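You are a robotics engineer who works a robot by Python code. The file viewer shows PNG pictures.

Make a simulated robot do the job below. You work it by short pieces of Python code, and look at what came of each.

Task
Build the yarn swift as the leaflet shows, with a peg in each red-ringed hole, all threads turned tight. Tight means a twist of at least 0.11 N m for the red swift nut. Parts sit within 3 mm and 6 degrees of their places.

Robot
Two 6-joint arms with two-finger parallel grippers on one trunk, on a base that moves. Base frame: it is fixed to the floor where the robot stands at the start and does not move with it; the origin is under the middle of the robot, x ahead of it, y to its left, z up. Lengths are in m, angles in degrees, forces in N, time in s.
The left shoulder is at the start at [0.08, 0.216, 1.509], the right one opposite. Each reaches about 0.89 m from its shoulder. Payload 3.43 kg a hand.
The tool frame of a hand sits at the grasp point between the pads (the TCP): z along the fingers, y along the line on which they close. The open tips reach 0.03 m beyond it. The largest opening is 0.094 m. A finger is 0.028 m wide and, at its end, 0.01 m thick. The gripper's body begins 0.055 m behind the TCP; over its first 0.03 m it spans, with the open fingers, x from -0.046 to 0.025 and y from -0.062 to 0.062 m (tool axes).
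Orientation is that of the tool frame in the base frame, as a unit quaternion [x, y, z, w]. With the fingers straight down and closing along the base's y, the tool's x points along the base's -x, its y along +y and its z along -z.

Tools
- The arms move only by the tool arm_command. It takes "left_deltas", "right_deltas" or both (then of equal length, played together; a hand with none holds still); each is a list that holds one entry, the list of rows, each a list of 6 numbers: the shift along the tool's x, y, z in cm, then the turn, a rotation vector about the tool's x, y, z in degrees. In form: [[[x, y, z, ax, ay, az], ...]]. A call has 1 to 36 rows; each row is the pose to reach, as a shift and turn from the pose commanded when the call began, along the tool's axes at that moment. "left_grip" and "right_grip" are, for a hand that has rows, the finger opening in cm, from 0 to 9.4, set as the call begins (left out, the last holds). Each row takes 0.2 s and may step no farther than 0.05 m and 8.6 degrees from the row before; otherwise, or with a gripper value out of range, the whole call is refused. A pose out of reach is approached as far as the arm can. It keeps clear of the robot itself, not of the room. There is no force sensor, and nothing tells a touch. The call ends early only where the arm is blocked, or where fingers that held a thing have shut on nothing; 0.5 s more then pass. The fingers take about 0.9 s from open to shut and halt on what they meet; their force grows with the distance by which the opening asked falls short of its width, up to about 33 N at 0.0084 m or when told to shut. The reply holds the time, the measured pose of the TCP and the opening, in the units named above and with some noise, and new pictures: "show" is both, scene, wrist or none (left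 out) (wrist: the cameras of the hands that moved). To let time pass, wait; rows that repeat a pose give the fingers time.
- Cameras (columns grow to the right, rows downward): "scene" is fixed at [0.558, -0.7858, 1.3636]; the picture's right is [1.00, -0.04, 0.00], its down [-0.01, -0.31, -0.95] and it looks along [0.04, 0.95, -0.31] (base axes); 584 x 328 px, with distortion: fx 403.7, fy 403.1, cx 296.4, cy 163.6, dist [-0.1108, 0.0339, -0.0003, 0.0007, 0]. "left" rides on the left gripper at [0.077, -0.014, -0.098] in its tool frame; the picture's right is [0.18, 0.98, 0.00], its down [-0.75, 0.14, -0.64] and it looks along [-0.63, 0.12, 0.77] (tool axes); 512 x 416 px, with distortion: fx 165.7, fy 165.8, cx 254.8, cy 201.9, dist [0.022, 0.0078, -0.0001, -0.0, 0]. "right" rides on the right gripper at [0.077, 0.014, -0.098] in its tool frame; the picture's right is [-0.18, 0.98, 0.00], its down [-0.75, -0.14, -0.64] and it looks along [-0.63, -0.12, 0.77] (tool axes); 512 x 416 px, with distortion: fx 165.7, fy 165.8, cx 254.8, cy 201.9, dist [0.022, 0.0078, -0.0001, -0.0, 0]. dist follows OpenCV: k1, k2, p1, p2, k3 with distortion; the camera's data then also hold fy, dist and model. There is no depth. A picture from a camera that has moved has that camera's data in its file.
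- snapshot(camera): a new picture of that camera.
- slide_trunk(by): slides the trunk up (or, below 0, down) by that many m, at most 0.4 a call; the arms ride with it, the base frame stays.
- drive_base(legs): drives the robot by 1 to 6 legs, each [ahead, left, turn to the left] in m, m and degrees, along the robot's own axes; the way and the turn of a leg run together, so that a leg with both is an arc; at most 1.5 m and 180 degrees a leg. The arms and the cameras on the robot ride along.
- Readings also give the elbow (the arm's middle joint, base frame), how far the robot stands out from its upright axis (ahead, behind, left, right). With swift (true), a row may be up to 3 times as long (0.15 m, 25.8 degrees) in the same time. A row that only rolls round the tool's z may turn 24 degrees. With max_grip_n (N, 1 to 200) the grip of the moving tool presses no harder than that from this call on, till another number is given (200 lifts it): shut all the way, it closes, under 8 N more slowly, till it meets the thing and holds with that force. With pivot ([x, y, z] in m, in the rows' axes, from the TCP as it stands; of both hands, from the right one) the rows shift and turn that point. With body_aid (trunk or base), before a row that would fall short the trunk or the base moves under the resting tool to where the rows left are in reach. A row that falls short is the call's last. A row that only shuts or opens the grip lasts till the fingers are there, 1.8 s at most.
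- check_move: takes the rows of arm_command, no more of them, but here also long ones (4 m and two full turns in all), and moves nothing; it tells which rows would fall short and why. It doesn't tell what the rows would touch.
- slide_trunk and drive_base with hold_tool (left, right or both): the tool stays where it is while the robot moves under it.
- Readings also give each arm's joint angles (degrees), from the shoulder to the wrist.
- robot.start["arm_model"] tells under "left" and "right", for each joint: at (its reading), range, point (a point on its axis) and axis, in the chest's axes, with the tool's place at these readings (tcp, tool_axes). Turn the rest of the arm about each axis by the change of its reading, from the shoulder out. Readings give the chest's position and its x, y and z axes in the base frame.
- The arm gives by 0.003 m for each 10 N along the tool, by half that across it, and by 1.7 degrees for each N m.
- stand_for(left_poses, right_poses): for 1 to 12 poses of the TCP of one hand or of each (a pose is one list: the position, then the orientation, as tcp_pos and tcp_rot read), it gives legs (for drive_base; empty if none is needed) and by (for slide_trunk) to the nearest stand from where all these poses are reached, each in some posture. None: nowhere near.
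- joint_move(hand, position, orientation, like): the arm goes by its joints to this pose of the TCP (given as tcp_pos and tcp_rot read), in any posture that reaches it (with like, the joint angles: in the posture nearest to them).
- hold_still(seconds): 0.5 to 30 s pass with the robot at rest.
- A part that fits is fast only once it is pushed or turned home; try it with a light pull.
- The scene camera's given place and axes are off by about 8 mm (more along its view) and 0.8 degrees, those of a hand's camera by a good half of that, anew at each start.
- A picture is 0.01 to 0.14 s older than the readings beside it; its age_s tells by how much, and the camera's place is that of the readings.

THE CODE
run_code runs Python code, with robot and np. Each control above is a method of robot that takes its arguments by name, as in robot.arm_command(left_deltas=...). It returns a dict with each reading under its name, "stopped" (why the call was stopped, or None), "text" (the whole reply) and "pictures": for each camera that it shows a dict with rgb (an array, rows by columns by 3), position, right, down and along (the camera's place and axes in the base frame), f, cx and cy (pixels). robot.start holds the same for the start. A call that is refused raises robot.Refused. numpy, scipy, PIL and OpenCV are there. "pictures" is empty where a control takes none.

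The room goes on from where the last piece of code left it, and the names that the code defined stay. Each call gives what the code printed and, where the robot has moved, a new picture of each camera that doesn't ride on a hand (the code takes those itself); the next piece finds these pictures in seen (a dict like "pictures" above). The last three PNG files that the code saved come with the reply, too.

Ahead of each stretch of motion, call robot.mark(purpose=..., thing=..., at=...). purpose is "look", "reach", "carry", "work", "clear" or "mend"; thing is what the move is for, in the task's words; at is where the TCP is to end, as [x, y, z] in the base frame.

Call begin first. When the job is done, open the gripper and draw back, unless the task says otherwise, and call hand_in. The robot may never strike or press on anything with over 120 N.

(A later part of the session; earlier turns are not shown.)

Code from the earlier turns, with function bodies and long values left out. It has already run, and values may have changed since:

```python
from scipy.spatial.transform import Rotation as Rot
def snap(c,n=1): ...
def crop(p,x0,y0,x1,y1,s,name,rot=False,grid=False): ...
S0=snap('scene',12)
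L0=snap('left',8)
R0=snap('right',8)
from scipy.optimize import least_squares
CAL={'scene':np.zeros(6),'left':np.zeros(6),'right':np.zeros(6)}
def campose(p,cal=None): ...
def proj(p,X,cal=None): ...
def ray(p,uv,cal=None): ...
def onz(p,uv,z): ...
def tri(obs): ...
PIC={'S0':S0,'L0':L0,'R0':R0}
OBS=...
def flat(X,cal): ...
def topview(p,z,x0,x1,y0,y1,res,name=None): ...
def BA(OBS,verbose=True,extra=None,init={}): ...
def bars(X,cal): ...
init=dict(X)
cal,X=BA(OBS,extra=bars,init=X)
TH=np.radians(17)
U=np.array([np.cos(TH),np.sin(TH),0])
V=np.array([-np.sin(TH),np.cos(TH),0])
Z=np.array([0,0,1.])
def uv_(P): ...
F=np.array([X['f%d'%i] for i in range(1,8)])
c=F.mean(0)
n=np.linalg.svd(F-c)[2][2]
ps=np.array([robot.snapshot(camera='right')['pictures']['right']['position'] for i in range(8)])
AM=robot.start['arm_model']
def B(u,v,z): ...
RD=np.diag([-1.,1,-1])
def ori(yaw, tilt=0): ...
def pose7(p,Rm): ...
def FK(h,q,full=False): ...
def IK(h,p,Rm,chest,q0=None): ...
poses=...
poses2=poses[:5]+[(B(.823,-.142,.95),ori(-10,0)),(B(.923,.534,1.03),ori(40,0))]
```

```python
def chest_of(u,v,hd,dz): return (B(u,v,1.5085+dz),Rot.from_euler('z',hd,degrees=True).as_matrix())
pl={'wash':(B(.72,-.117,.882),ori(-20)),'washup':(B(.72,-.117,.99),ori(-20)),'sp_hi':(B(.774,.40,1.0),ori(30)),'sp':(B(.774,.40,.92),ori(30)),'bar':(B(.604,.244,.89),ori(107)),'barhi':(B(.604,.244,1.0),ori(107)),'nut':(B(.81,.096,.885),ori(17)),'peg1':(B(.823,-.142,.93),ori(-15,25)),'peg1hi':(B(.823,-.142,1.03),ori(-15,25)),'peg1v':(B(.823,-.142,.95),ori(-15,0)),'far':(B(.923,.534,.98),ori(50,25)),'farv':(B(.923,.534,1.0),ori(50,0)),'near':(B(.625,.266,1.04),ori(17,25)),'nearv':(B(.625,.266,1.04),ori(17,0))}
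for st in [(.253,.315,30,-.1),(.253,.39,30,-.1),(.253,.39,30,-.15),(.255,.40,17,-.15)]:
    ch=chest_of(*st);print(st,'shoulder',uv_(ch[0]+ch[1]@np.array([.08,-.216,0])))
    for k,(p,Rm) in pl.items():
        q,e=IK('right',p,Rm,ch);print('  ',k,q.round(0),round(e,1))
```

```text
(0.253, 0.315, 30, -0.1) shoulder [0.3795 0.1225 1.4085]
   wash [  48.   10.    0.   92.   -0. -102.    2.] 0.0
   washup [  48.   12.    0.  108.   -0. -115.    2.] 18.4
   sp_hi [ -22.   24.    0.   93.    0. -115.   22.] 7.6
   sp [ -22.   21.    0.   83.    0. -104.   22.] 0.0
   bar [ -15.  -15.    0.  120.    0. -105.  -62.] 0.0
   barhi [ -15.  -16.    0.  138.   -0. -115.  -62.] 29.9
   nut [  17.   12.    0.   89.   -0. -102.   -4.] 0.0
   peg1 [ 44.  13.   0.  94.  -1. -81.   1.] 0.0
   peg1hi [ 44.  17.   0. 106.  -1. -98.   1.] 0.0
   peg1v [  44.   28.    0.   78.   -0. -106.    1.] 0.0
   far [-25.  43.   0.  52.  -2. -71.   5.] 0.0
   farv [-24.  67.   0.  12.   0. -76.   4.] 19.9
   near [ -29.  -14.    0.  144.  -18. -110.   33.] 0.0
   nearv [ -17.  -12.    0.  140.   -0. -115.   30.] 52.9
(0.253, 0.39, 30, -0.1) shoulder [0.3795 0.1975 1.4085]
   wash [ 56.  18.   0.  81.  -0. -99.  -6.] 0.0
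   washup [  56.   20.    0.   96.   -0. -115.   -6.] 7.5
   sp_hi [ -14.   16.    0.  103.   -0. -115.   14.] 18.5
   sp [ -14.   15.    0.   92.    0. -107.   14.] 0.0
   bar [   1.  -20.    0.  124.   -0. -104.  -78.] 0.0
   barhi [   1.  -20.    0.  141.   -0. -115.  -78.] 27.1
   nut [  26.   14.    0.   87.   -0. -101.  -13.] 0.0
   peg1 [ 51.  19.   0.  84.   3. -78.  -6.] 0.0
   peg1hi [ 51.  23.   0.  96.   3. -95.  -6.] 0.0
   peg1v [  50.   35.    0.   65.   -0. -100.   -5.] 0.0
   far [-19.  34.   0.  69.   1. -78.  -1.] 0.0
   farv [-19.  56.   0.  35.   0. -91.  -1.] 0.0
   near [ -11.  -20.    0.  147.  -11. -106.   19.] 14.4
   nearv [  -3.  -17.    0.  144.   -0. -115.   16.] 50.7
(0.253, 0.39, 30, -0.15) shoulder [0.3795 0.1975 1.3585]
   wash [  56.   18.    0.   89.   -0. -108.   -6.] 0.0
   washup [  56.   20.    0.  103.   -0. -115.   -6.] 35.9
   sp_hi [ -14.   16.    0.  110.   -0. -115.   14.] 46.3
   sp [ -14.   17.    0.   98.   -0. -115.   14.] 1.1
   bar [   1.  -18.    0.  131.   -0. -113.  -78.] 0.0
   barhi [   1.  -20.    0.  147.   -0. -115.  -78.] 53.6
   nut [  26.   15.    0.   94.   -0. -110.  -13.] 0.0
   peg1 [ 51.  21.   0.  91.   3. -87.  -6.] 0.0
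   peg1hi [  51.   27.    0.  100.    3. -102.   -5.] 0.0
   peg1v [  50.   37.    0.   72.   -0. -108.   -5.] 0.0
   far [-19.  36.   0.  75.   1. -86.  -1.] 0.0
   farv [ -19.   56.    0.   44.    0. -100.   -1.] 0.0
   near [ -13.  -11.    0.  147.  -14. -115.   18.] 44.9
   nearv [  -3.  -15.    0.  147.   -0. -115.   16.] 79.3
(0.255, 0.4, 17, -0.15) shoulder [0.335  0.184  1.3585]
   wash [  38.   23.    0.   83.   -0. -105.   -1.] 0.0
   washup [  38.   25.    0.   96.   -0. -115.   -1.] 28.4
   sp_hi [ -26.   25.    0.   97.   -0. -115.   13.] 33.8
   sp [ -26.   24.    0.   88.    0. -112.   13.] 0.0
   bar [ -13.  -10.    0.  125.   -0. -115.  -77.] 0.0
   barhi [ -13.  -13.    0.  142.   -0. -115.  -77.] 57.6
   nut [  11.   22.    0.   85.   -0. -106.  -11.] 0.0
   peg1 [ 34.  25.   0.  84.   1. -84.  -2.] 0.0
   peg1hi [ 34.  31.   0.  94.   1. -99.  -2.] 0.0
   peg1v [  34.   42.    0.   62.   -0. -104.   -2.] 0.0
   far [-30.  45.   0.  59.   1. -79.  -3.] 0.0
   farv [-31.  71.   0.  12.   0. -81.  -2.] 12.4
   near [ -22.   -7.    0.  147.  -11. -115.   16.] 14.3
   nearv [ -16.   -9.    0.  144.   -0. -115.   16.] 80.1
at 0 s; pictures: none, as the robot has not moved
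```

```python
pl['peg1vhi']=(B(.823,-.142,1.02),ori(-15,0));pl['farvlo']=(B(.923,.534,.99),ori(50,0))
for st in [(.253,.35,30,0),(.24,.36,25,0),(.24,.36,25,-.03),(.25,.37,17,0)]:
    ch=chest_of(*st);print(st,'shoulder',uv_(ch[0]+ch[1]@np.array([.08,-.216,0])))
    for k,(p,Rm) in pl.items():
        q,e=IK('right',p,Rm,ch);print('  ',k,q.round(0),round(e,1))
```

```text
(0.253, 0.35, 30, 0) shoulder [0.3795 0.1575 1.5085]
   wash [ 52.  15.   0.  67.  -0. -82.  -2.] 0.0
   washup [  52.   13.    0.   89.   -0. -102.   -2.] 0.0
   sp_hi [ -19.   18.    0.   84.    0. -102.   19.] 0.0
   sp [-19.  18.   0.  69.   0. -88.  19.] 0.0
   bar [ -8. -18.   0. 104.   0. -86. -69.] 0.0
   barhi [  -8.  -18.    0.  124.   -0. -106.  -69.] 0.0
   nut [ 21.  14.   0.  69.  -0. -83.  -8.] 0.0
   peg1 [ 47.  16.   0.  71.   1. -62.  -3.] 0.0
   peg1hi [ 47.  16.   0.  89.   1. -80.  -2.] 0.0
   peg1v [ 47.  32.   0.  53.  -0. -85.  -2.] 0.0
   far [-22.  42.   0.  36.  -1. -54.   2.] 0.0
   farv [-22.  59.   0.  12.   0. -65.   2.] 32.5
   near [-21. -25.   0. 133. -14. -87.  33.] 0.0
   nearv [ -11.  -11.    0.  126.   -0. -115.   24.] 0.0
   peg1vhi [ 47.  31.   0.  68.  -0. -98.  -2.] 0.0
   farvlo [-22.  58.   0.  12.   0. -64.   2.] 35.8
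(0.24, 0.36, 25, 0) shoulder [0.3493 0.1572 1.5085]
   wash [ 44.  19.   0.  60.  -0. -80.   1.] 0.0
   washup [  44.   17.    0.   83.   -0. -101.    1.] 0.0
   sp_hi [ -22.   22.    0.   78.    0. -100.   17.] 0.0
   sp [-22.  23.   0.  62.   0. -85.  17.] 0.0
   bar [-11. -13.   0. 100.   0. -87. -71.] 0.0
   barhi [ -11.  -13.    0.  120.   -0. -107.  -71.] 0.0
   nut [ 16.  20.   0.  60.  -0. -80.  -8.] 0.0
   peg1 [ 40.  20.   0.  64.   0. -60.  -0.] 0.0
   peg1hi [ 40.  20.   0.  84.   0. -78.  -0.] 0.0
   peg1v [ 40.  39.   0.  41.  -0. -80.  -0.] 0.0
   far [-25.  54.   0.  12.  -0. -41.   0.] 6.1
   farv [-25.  59.   0.  12.   0. -62.   0.] 49.8
   near [-22. -21.   0. 130. -12. -87.  28.] 0.0
   nearv [ -13.   -7.    0.  122.   -0. -115.   21.] 0.0
   peg1vhi [ 40.  36.   0.  59.  -0. -95.  -0.] 0.0
   farvlo [-25.  58.   0.  12.   0. -61.   0.] 53.1
(0.24, 0.36, 25, -0.03) shoulder [0.3493 0.1572 1.4785]
   wash [ 44.  18.   0.  68.  -0. -86.   1.] 0.0
   washup [  44.   18.    0.   88.   -0. -106.    1.] 0.0
   sp_hi [ -22.   23.    0.   83.    0. -105.   17.] 0.0
   sp [-22.  22.   0.  69.   0. -91.  17.] 0.0
   bar [-11. -14.   0. 106.   0. -93. -71.] 0.0
   barhi [ -11.  -12.    0.  125.   -0. -113.  -71.] 0.0
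   nut [ 16.  19.   0.  68.  -0. -86.  -8.] 0.0
   peg1 [ 40.  20.   0.  71.   0. -66.  -0.] 0.0
   peg1hi [ 40.  20.   0.  88.   0. -83.  -0.] 0.0
   peg1v [ 40.  37.   0.  50.  -0. -87.  -0.] 0.0
   far [-25.  49.   0.  29.  -0. -53.   0.] 0.0
   farv [-25.  61.   0.  12.   0. -66.   0.] 40.6
   near [-22. -19.   0. 134. -12. -93.  27.] 0.0
   nearv [ -13.   -8.    0.  127.   -0. -115.   21.] 16.2
   peg1vhi [  40.   36.    0.   64.   -0. -100.   -0.] 0.0
   farvlo [-25.  61.   0.  12.   0. -65.   0.] 43.5
(0.25, 0.37, 17, 0) shoulder [0.33   0.154  1.5085]
   wash [ 35.  22.   0.  56.  -0. -78.   2.] 0.0
   washup [ 35.  20.   0.  80.  -0. -99.   2.] 0.0
   sp_hi [-29.  25.   0.  73.   0. -98.  16.] 0.0
   sp [-29.  27.   0.  56.   0. -83.  16.] 0.0
   bar [-18. -10.   0.  98.   0. -88. -72.] 0.0
   barhi [ -18.  -10.    0.  117.    0. -107.  -72.] 0.0
   nut [  7.  24.   0.  54.  -0. -78.  -7.] 0.0
   peg1 [ 31.  23.   0.  60.  -1. -58.   1.] 0.0
   peg1hi [ 31.  22.   0.  80.  -1. -77.   1.] 0.0
   peg1v [ 31.  44.   0.  31.  -0. -75.   1.] 0.0
   far [-33.  54.   0.  12.   0. -39.  -1.] 19.6
   farv [-33.  59.   0.  12.   0. -60.  -0.] 62.2
   near [-28. -18.   0. 128. -12. -88.  26.] 0.0
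   nearv [ -21.   -4.    0.  119.    0. -115.   21.] 0.0
   peg1vhi [ 31.  39.   0.  53.  -0. -92.   1.] 0.0
   farvlo [-33.  59.   0.  12.   0. -59.  -0.] 65.5
at 0 s; pictures: none, as the robot has not moved
```

```python
g=B(.245,.35,0)
th=np.radians(30);al=Rot.from_euler('z',-th/2).apply(g)/(np.sin(th/2)/(th/2))
print(g,al)
at=g+Rot.from_euler('z',th).apply([.553,.025,1.119])
robot.mark(purpose='reach',thing='washer',at=[float(x) for x in at])
r=robot.drive_base(legs=[[float(al[0]),float(al[1]),30.]]);print(r['text']);rd=r
def snap(c,n=1):
    ps=[robot.snapshot(camera=c)['pictures'][c] for i in range(n)]
    q=dict(ps[-1]); q['rgb']=np.mean([p['rgb'].astype(float) for p in ps],axis=0).round().astype(np.uint8)
    q['spread']=np.std([p['position'] for p in ps],axis=0)
    for k in ['position','right','down','along']: q[k]=np.mean([p[k] for p in ps],axis=0)
    q['cam']=c
    return q
R1=snap('right',6);L1=snap('left',6);S1=snap('scene',8)
print(R1['position'],R1['spread'])
crop(R1,0,0,512,416,3,'a.png',grid=20);crop(L1,0,0,512,416,2,'b.png')
```

```text
[0.132  0.4063 0.    ] [0.2353 0.3625 0.    ]
time: 3.0
left_tcp_pos: [0.3407, 0.9987, 1.0004]
left_tcp_rot: [-0.266, 0.964, 0.001, -0.001]
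left_gripper_width: 0.0939
left_joint angles: [24.5, 14.8, 0.0, 88.6, 0.0, -103.3, -24.5]
left_elbow: [0.1589, 0.7382, 1.1672]
right_tcp_pos: [0.5923, 0.7093, 1.1187]
right_tcp_rot: [-0.267, 0.964, 0.001, 0.0]
right_gripper_width: 0.0939
right_joint angles: [-26.9, 32.8, 0.0, 82.1, 0.0, -114.9, 26.9]
right_elbow: [0.4331, 0.4547, 1.2241]
trunk travel left (down, up): [-0.84, 0.0]
robot x, y, heading: [0.1299, 0.4046, 31.1]
stands out: [0.606, 0.36, 0.461, 0.37]
chest position: [0.1299, 0.4043, 1.5077]
chest axes: [[0.8581, 0.5135, 0.0005], [-0.5135, 0.8581, 0.0018], [0.0005, -0.0018, 1.0]]
[0.5181 0.6823 1.2177] [0. 0. 0.]
at 3 s; pictures: scene, a.png, b.png
```

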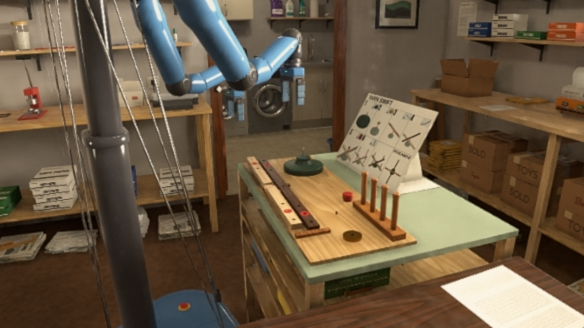

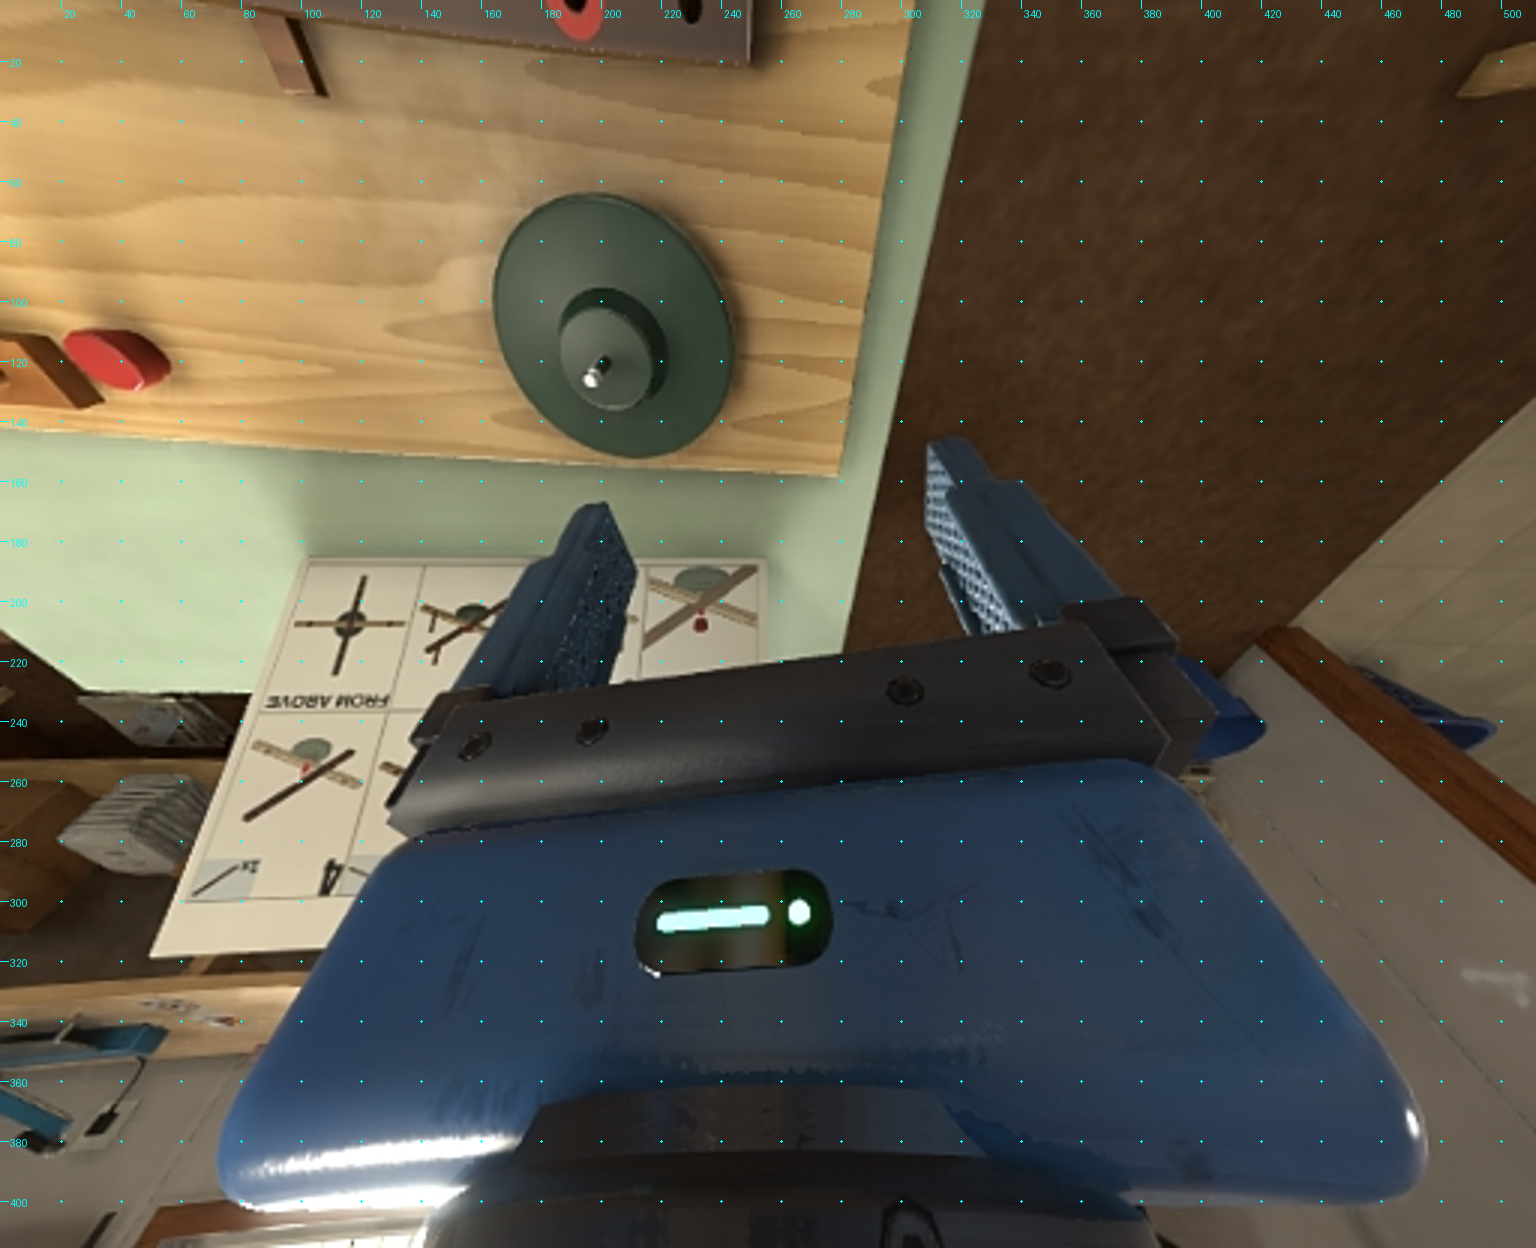

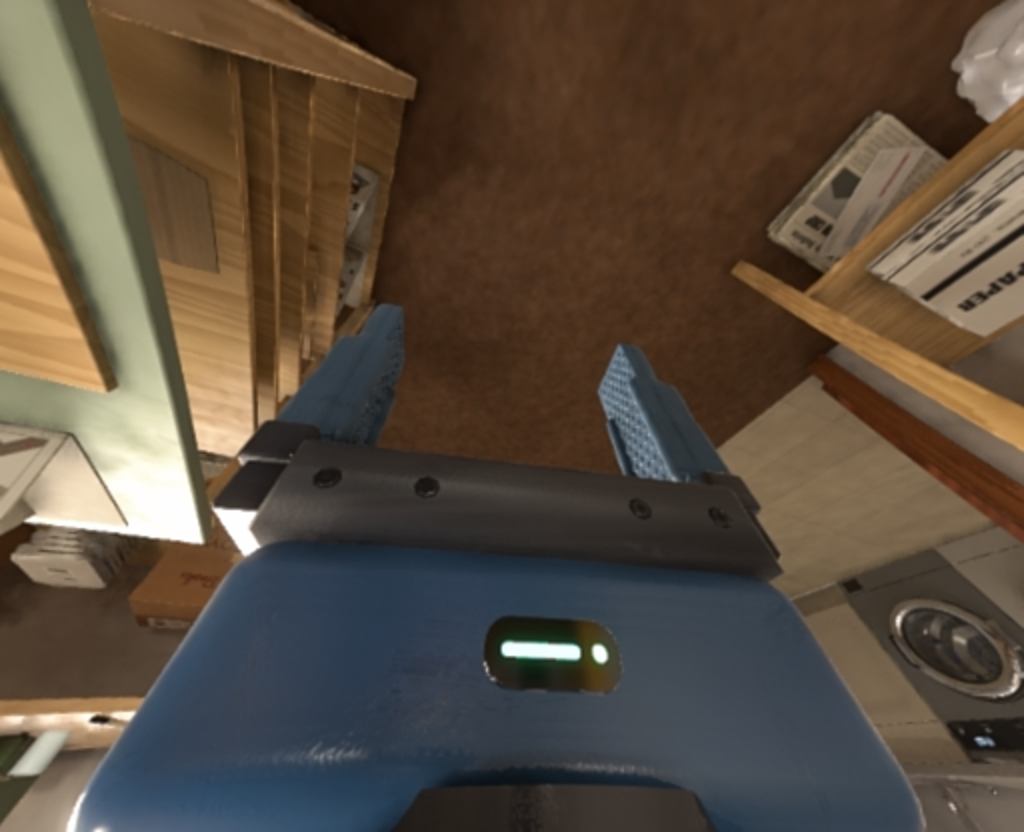

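```python
from scipy.spatial.transform import Slerp
CT=np.array([0.077,0.014,-0.098])
def ortho(M): u,_,vt=np.linalg.svd(M);return u@vt
CR=ortho((RD.T@np.array([R0['right'],R0['down'],R0['along']]).T+ori(30.93).T@np.array([R1['right'],R1['down'],R1['along']]).T)/2);print(CR.T)
CMD=[np.array([0.5918,0.7097,1.119]),ori(30.93)]
LOG=[];LAST=[rd]
def rows_of(poses):
    p0,Rm0=CMD
    return [[float(x) for x in np.r_[Rm0.T@(p-p0)*100,Rot.from_matrix(Rm0.T@Rm).as_rotvec(degrees=True)]] for p,Rm in poses]
def path(wps,step=.04,astep=8.,smooth=0,ease=True):
    # wps: list of (p,R[,step]); returns poses at equal time
    P=[CMD[0]]+[np.array(w[0],float) for w in wps];Q=[CMD[1]]+[w[1] for w in wps];T=[0]
    for i,w in enumerate(wps):
        st=w[2] if len(w)>2 else step
        T.append(T[-1]+max(np.linalg.norm(P[i+1]-P[i])/st,np.degrees(Rot.from_matrix(Q[i].T@Q[i+1]).magnitude())/astep,1e-3))
    sl=Slerp(T,Rot.from_matrix(Q));P=np.array(P)
    if ease and T[-1]>2:
        n=int(np.ceil(T[-1]+1));w=np.ones(n);w[0]=w[-1]=.5
    else: w=np.ones(int(np.ceil(T[-1])))
    ts=np.minimum(np.cumsum(w)/w.sum()*T[-1],T[-1]);out=[]
    for t in ts:
        h=min(smooth,t,T[-1]-t);tt=np.linspace(t-h,t+h,9)
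        out.append((np.array([np.interp(tt,T,P[:,k]).mean() for k in range(3)]),sl(t).as_matrix()))
    return out
def run(poses,grip=None,quiet=False,**kw):
    a=dict(right_deltas=[rows_of(poses)],**kw)
    if grip is not None: a['right_grip']=float(grip)
    r=robot.arm_command(**a);LAST[0]=r
    CMD[0],CMD[1]=poses[-1][0].copy(),poses[-1][1].copy()
    p=np.array(r['right_tcp_pos']);Rm=Rot.from_quat(r['right_tcp_rot']).as_matrix()
    e=p-CMD[0];er=Rot.from_matrix(Rm@CMD[1].T).as_rotvec(degrees=True)
    LOG.append(dict(cmd=(CMD[0].copy(),CMD[1].copy()),r={k:v for k,v in r.items() if k!='pictures'},e=e,er=er))
    if not quiet: print('t',r['time'],'cmd uvz',uv_(CMD[0]),'err mm uvz',(uv_(e)*1e3).round(1),'rot',uv_(er).round(2),'w',r['right_gripper_width'],'q',r['right_joint angles'],'chz',r['chest position'][2])
    if r['stopped']: print('STOPPED',r['text'])
    return r
def go(wps,grip=None,step=.04,astep=8.,smooth=0,ease=True,**kw): return run(path(wps,step,astep,smooth,ease),grip,**kw)
def look(name,n=5):
    p=snap('right',n);p['cmd']=(CMD[0].copy(),CMD[1].copy());p['r']={k:v for k,v in LAST[0].items() if k!='pictures'}
    Rm=ortho(np.array([p['right'],p['down'],p['along']]).T)@CR.T;p['tool_cam']=(p['position']-Rm@CT,Rm)
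    print(name,'cam-implied err',(uv_(p['tool_cam'][0]-CMD[0])*1e3).round(1),uv_(Rot.from_matrix(Rm@CMD[1].T).as_rotvec(degrees=True)).round(2))
    PIC[name]=p;return p
def mark(purpose,thing,at): robot.mark(purpose=purpose,thing=thing,at=[float(x) for x in at])
R1=look('R1');PIC['S1']=S1
mark('reach','washer',B(.72,-.117,.883))
go([(B(.75,.27,1.05),ori(18))],grip=7.0);R2=look('R2')
go([(B(.73,.04,1.005),ori(6))]);R3=look('R3')
crop(R2,0,0,512,300,3,'a.png',grid=20);crop(R3,0,0,512,300,3,'b.png',grid=20)
```

```text
[[-0.1843  0.9829 -0.0008]
 [-0.7539 -0.1419 -0.6415]
 [-0.6306 -0.1176  0.7671]]
R1 cam-implied err [-0.4  0.5  0.7] [0.1  0.01 0.04]
t 4.8 cmd uvz [0.75 0.27 1.05] err mm uvz [ 23.  218.3  61.1] rot [ 0.02  0.11 11.8 ] w 0.07 q [-25.4, 30.4, 0.0, 84.9, 0.0, -115.3, 26.4] chz 1.5082
R2 cam-implied err [ 22.3 220.1  61.5] [-0.17  0.03 11.9 ]
t 5.4 cmd uvz [0.73  0.04  1.005] err mm uvz [ 44.8 440.5 103.3] rot [ 0.56 -0.14 23.43] w 0.07 q [-24.3, 29.3, 0.0, 86.3, 0.4, -115.1, 26.0] chz 1.5081
R3 cam-implied err [ 43.9 439.9 103.2] [ 0.44 -0.31 23.37]
at 5 s; pictures: scene, a.png, b.png
```

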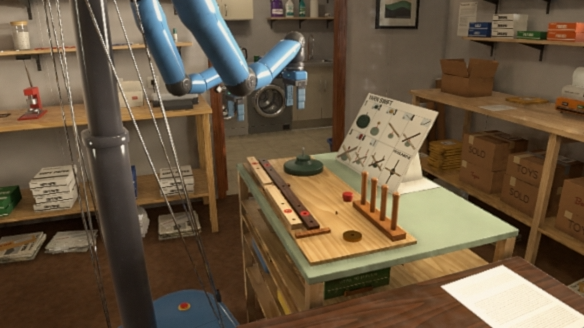

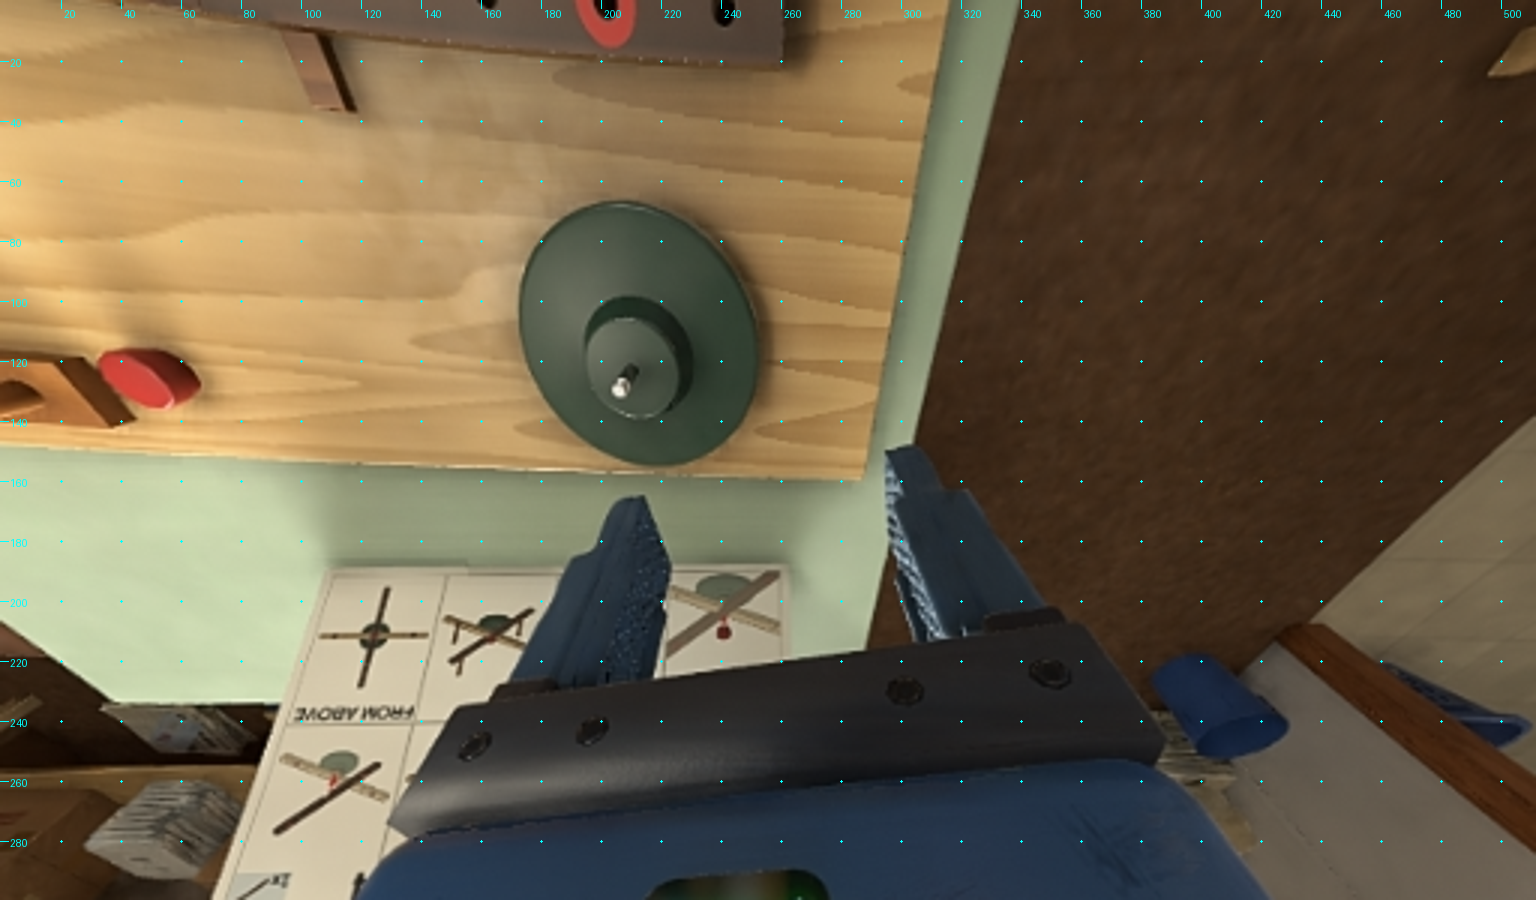

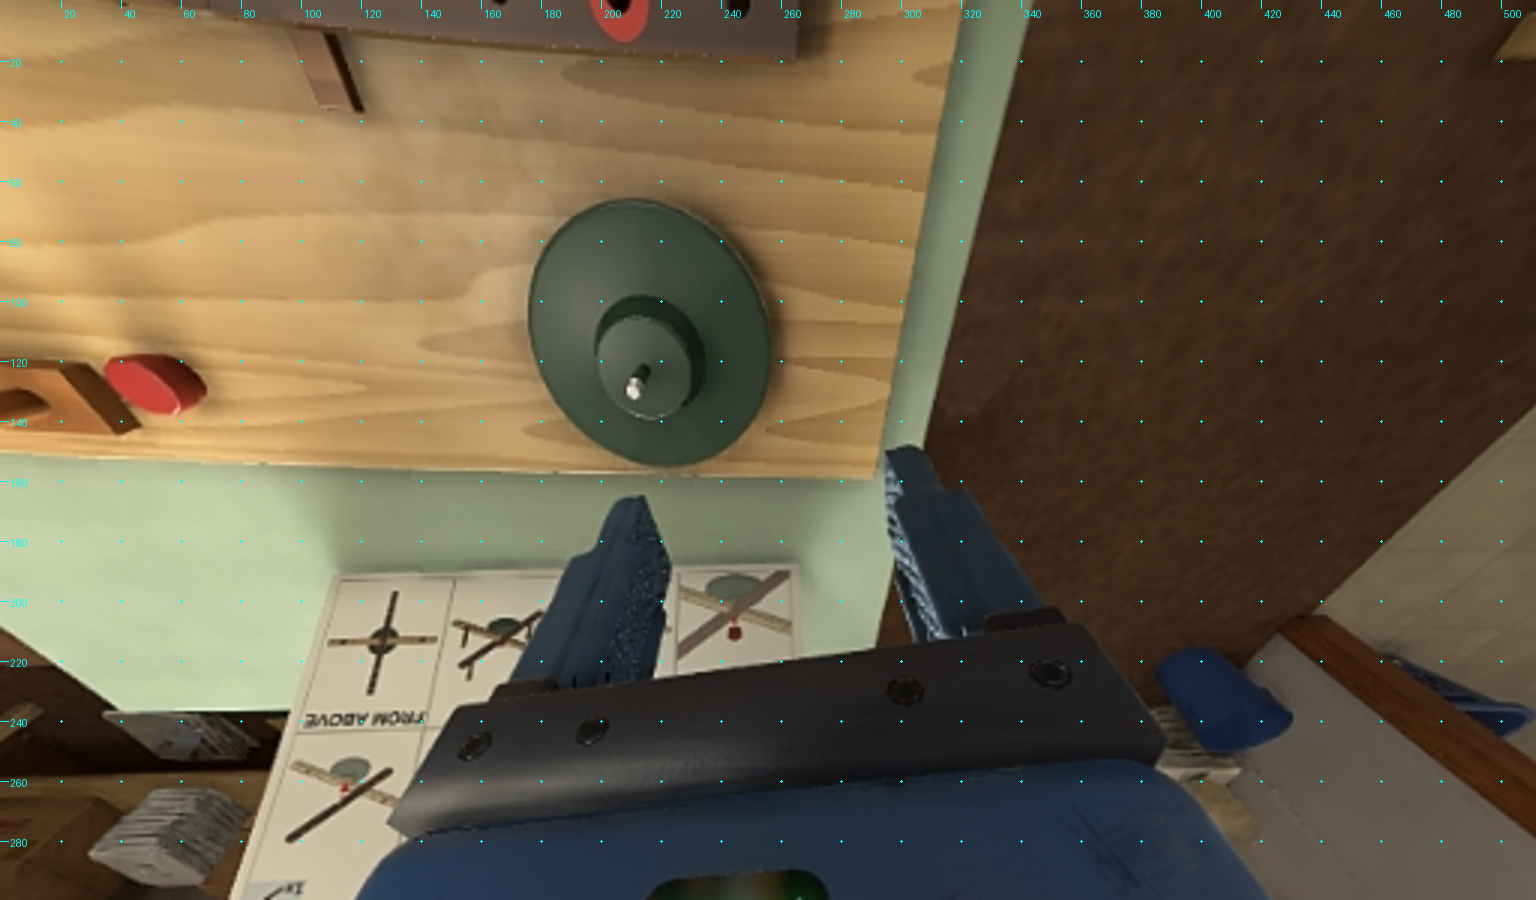

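```python
print(LOG[0]['r']['text']);print(LAST[0]['text'])
CH=(np.array([.13,.4044,1.5082]),Rot.from_euler('z',30.93,degrees=True).as_matrix())
r=LAST[0]
CMD[0]=(np.array(r['right_tcp_pos'])+R3['tool_cam'][0])/2;CMD[1]=ortho(Rot.from_quat(r['right_tcp_rot']).as_matrix()+R3['tool_cam'][1])
print(uv_(CMD[0]))
ps=path([(B(.775,.43,1.07),ori(27)),(B(.755,.27,1.02),ori(18))],smooth=1)
for p,Rm in ps: print(uv_(p),IK('right',p,Rm,CH))
r=robot.check_move(right_deltas=[rows_of(ps)]);print(r)
```

```text
time: 4.8
left_tcp_pos: [0.3398, 0.9996, 0.9994]
left_tcp_rot: [-0.266, 0.964, 0.0, 0.0]
left_gripper_width: 0.0939
left_joint angles: [24.5, 14.8, 0.0, 88.5, 0.0, -103.3, -24.5]
left_elbow: [0.1589, 0.7382, 1.1672]
right_tcp_pos: [0.5965, 0.693, 1.1111]
right_tcp_rot: [-0.257, 0.966, 0.0, -0.001]
right_gripper_width: 0.07
right_joint angles: [-25.4, 30.4, 0.0, 84.9, 0.0, -115.3, 26.4]
right_elbow: [0.4289, 0.4403, 1.2169]
right hand out of reach, approached as far as the arm can: row 2 (row 2: joint 5 at its end (1 is at the shoulder); short by 0.033 m and 2.0 degrees)
right joints allow a turn about the tool's z of: [140.0, -190.0]
trunk travel left (down, up): [-0.84, 0.0]
robot x, y, heading: [0.1299, 0.4049, 31.1]
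stands out: [0.601, 0.36, 0.463, 0.37]
chest position: [0.1294, 0.4076, 1.5082]
chest axes: [[0.8581, 0.5136, -0.0003], [-0.5136, 0.8581, -0.0003], [0.0001, 0.0005, 1.0]]
time: 5.4
left_tcp_pos: [0.3399, 0.9991, 0.9997]
left_tcp_rot: [-0.266, 0.964, 0.0, 0.0]
left_gripper_width: 0.0939
left_joint angles: [24.5, 14.8, 0.0, 88.5, 0.0, -103.3, -24.5]
left_elbow: [0.1589, 0.7382, 1.1672]
right_tcp_pos: [0.6005, 0.686, 1.1083]
right_tcp_rot: [-0.254, 0.967, 0.005, 0.0]
right_gripper_width: 0.07
right_joint angles: [-24.3, 29.3, 0.0, 86.3, 0.4, -115.1, 26.0]
right_elbow: [0.4292, 0.4355, 1.2097]
right hand out of reach, approached as far as the arm can: row 1 (row 1: joint 5 at its end (1 is at the shoulder); short by 0.01 m and 1.0 degrees)
right joints allow a turn about the tool's z of: [140.0, -190.0]
trunk travel left (down, up): [-0.84, 0.0]
robot x, y, heading: [0.1299, 0.4049, 31.1]
stands out: [0.599, 0.36, 0.463, 0.37]
chest position: [0.1299, 0.4065, 1.5081]
chest axes: [[0.8581, 0.5135, -0.0002], [-0.5135, 0.8581, 0.0002], [0.0003, 0.0, 1.0]]
[0.7744 0.4802 1.1083]
[0.7746 0.4648 1.0965] (array([ -23.2294,   27.5434,    0.    ,   86.8146,    0.2692, -114.0871,   25.6049]), np.float64(6.499594175031759e-12))
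[0.7738 0.4327 1.0758] (array([ -20.3611,   23.6952,    0.    ,   89.1789,    0.0338, -112.8593,   24.1098]), np.float64(3.611349142999089e-13))
[0.7709 0.3981 1.0603] (array([ -17.0523,   19.7699,    0.    ,   92.3593,    0.0008, -112.1469,   22.7708]), np.float64(2.835246070180092e-13))
[0.7664 0.3616 1.0486] (array([ -13.3056,   15.9524,    0.    ,   95.8216,   -0.0001, -111.7917,   21.0844]), np.float64(1.1517969943684143e-12))
[0.7619 0.3249 1.0372] (array([  -9.1848,   12.4765,    0.    ,   98.5813,   -0.001 , -111.0751,   19.024 ]), np.float64(1.860931662475949e-13))
[0.7573 0.2883 1.0257] (array([  -4.6875,    9.3931,    0.    ,  100.5967,   -0.0019, -110.0068,   16.5871]), np.float64(2.2376916385207032e-13))
[0.755 0.27  1.02 ] (array([  -2.2997,    8.0146,    0.    ,  101.3278,   -0.0023, -109.3592,   15.2296]), np.float64(7.891938520412742e-14))
{'stopped': None, 'text': 'every row is in reach', 'every row is in reach': '', 'pictures': {}}
at 5 s; pictures: scene
```

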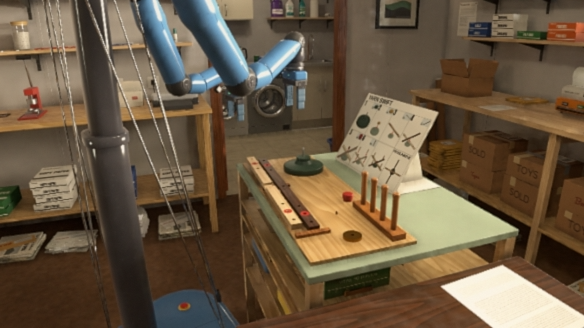

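```python
_run=run
def run(poses,grip=None,quiet=False,**kw):
    c=robot.check_move(right_deltas=[rows_of(poses)])
    if 'every row is in reach' not in c['text']: raise RuntimeError(c['text'])
    r=_run(poses,grip,quiet,**kw)
    extra=[k for k in r if k not in rd and 'allow a turn' not in k]
    if extra: print('EXTRA',{k:r[k] for k in extra})
    if r['stopped'] or 'out of reach' in r['text']: raise RuntimeError(r['text'])
    return r
LOG.clear()
PIC['R2a']=PIC.pop('R2');PIC['R3a']=PIC.pop('R3')
for k in ['R2a','R3a']: PIC[k]['cmd']=None
run(ps);R2=look('R2')
go([(B(.73,.04,1.0),ori(6))]);R3=look('R3')
crop(R2,0,0,512,300,3,'a.png',grid=20);crop(R3,0,0,512,300,3,'b.png',grid=20)
```

```text
t 7.3 cmd uvz [0.755 0.27  1.02 ] err mm uvz [ 0.  -0.7 -0.8] rot [-0.39 -0.29 -0.05] w 0.07 q [-2.2, 7.8, 0.0, 101.4, -0.5, -109.1, 14.9] chz 1.5081
R2 cam-implied err [-0.6 -0.5  0.7] [-0.46 -0.27 -0.05]
t 9.3 cmd uvz [0.73 0.04 1.  ] err mm uvz [ 0.3 -2.8  1.2] rot [-0.25 -0.06 -0.04] w 0.07 q [32.7, 4.3, 0.0, 102.6, -0.3, -106.7, -7.8] chz 1.5082
R3 cam-implied err [ 1.1 -2.5  2.3] [-0.42 -0.04 -0.03]
at 9 s; pictures: scene, a.png, b.png
```

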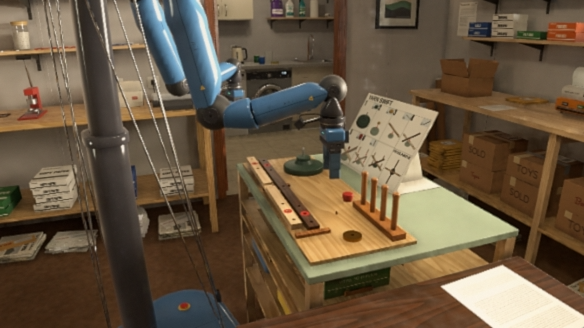

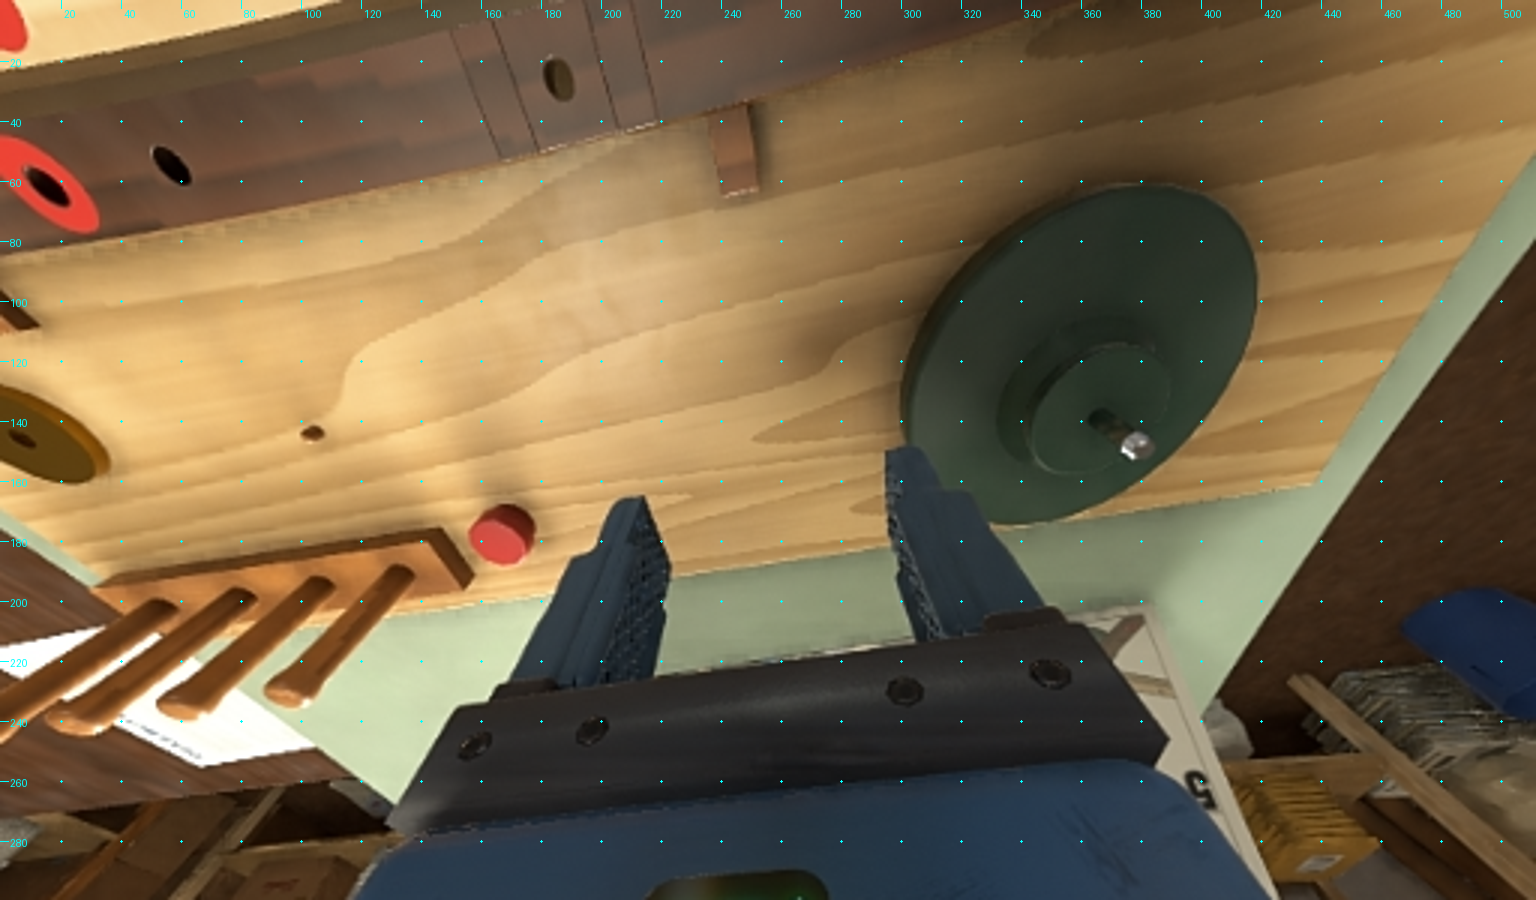

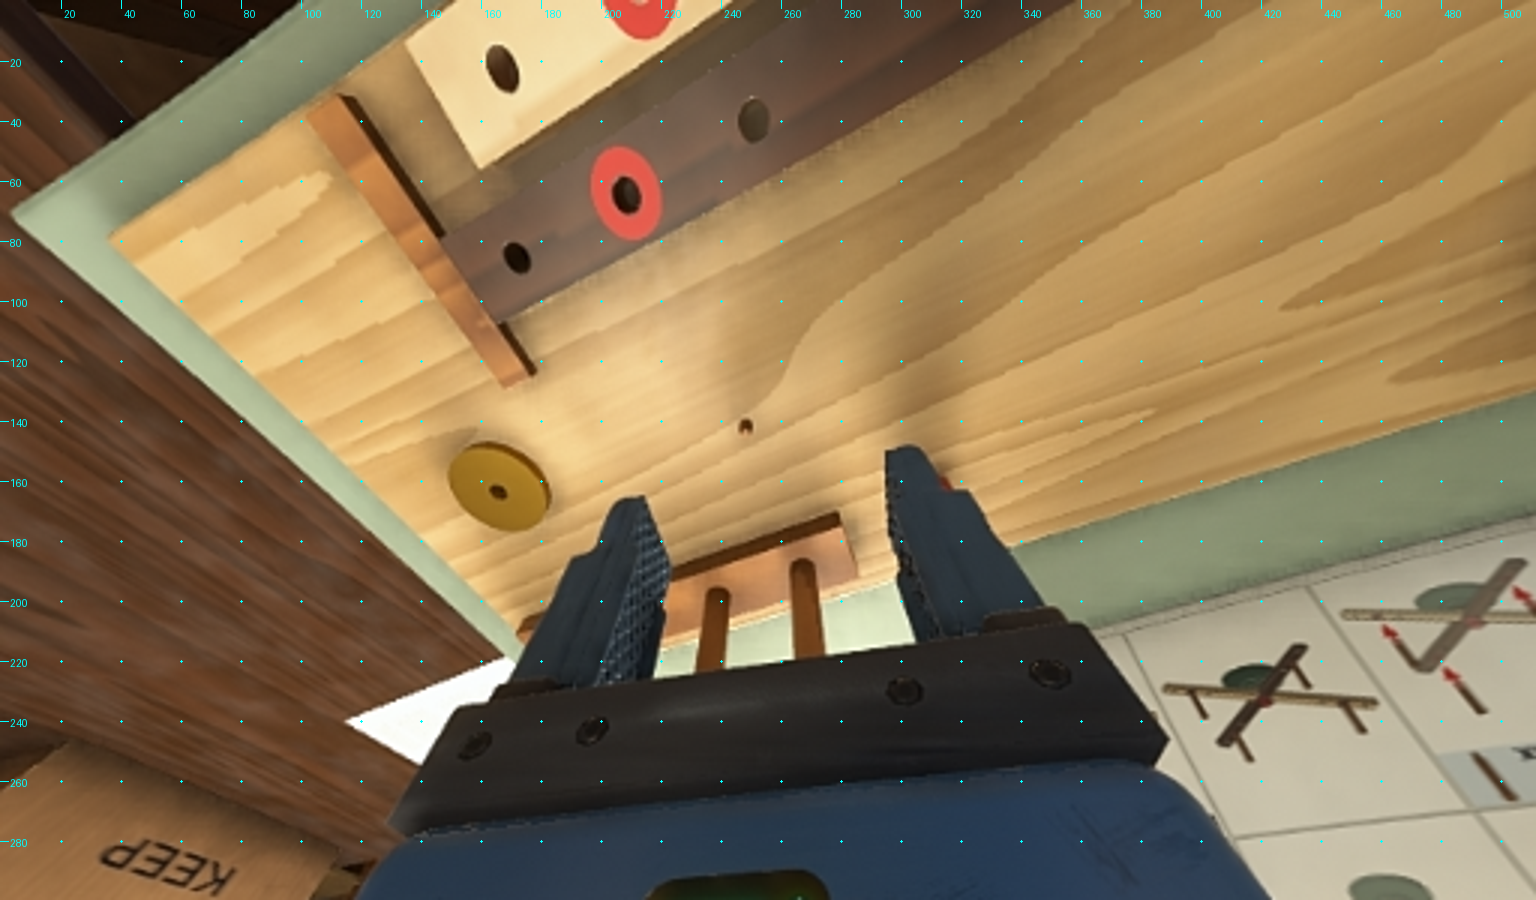

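```python
def regauge(last=100):
    data=[]
    for l in LOG[-last:]:
        if l.get('free',True): data.append((l['cmd'],(np.array(l['r']['right_tcp_pos']),Rot.from_quat(l['r']['right_tcp_rot']).as_matrix())))
    for p in PIC.values():
        if p.get('cmd') is not None and p.get('free',True): data.append((p['cmd'],p['tool_cam']))
    c=np.mean([d[0][0] for d in data],axis=0)
    def T(v,P): G=Rot.from_rotvec(v[3:]).as_matrix();return (G@(P[0]-c)+c+v[:3],G@P[1])
    def f(v):
        o=[]
        for a,b in data:
            t=T(v,a);o+=list((t[0]-b[0])/.0008)+list(Rot.from_matrix(t[1]@b[1].T).as_rotvec(degrees=True)/.12)
        return np.array(o)
    s=least_squares(f,np.zeros(6),loss='soft_l1',f_scale=2);v=s.x
    print('regauge',uv_(v[:3])*1e3,uv_(np.degrees(v[3:])),'rms',(s.fun.reshape(-1,6)**2).mean(0)**.5*[.8,.8,.8,.12,.12,.12])
    CMD[0],CMD[1]=T(v,CMD)
    for l in LOG: l['cmd']=T(v,l['cmd'])
    for p in PIC.values():
        if p.get('cmd') is not None: p['cmd']=T(v,p['cmd'])
regauge()
print(uv_(tri([(R3,np.array((165.7,163.5))),(R2,np.array((7,146)))])[0]),uv_(onz(R3,(165.7,163.5),.859)),uv_(X['W']))
go([(B(.72,-.06,.985),ori(2)),(B(.72,-.117,.935),ori(0))],smooth=1);R4=look('R4')
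crop(R4,0,0,512,300,3,'a.png',grid=20)
crop(R2,320,90,420,180,12,'b.png',grid=5);crop(R1,160,60,250,155,12,'c.png',grid=5)
```

```text
regauge [ 0.0681 -1.1391  0.8204] [-0.2979 -0.1305  0.0009] rms [0.796  0.9243 0.9142 0.1753 0.1663 0.0452]
[ 0.7257 -0.1156  0.8569] [ 0.7254 -0.1142  0.859 ] [ 0.7199 -0.1174  0.859 ]
t 11.1 cmd uvz [ 0.72  -0.117  0.935] err mm uvz [-0.3 -2.  -1.1] rot [ 0.08 -0.14  0.  ] w 0.07 q [52.7, 14.6, 0.0, 77.1, 0.1, -91.6, -21.7] chz 1.5082
R4 cam-implied err [-1.9 -0.9  0.7] [-0.07 -0.07 -0.06]
at 11 s; pictures: scene, a.png, b.png, c.png
```

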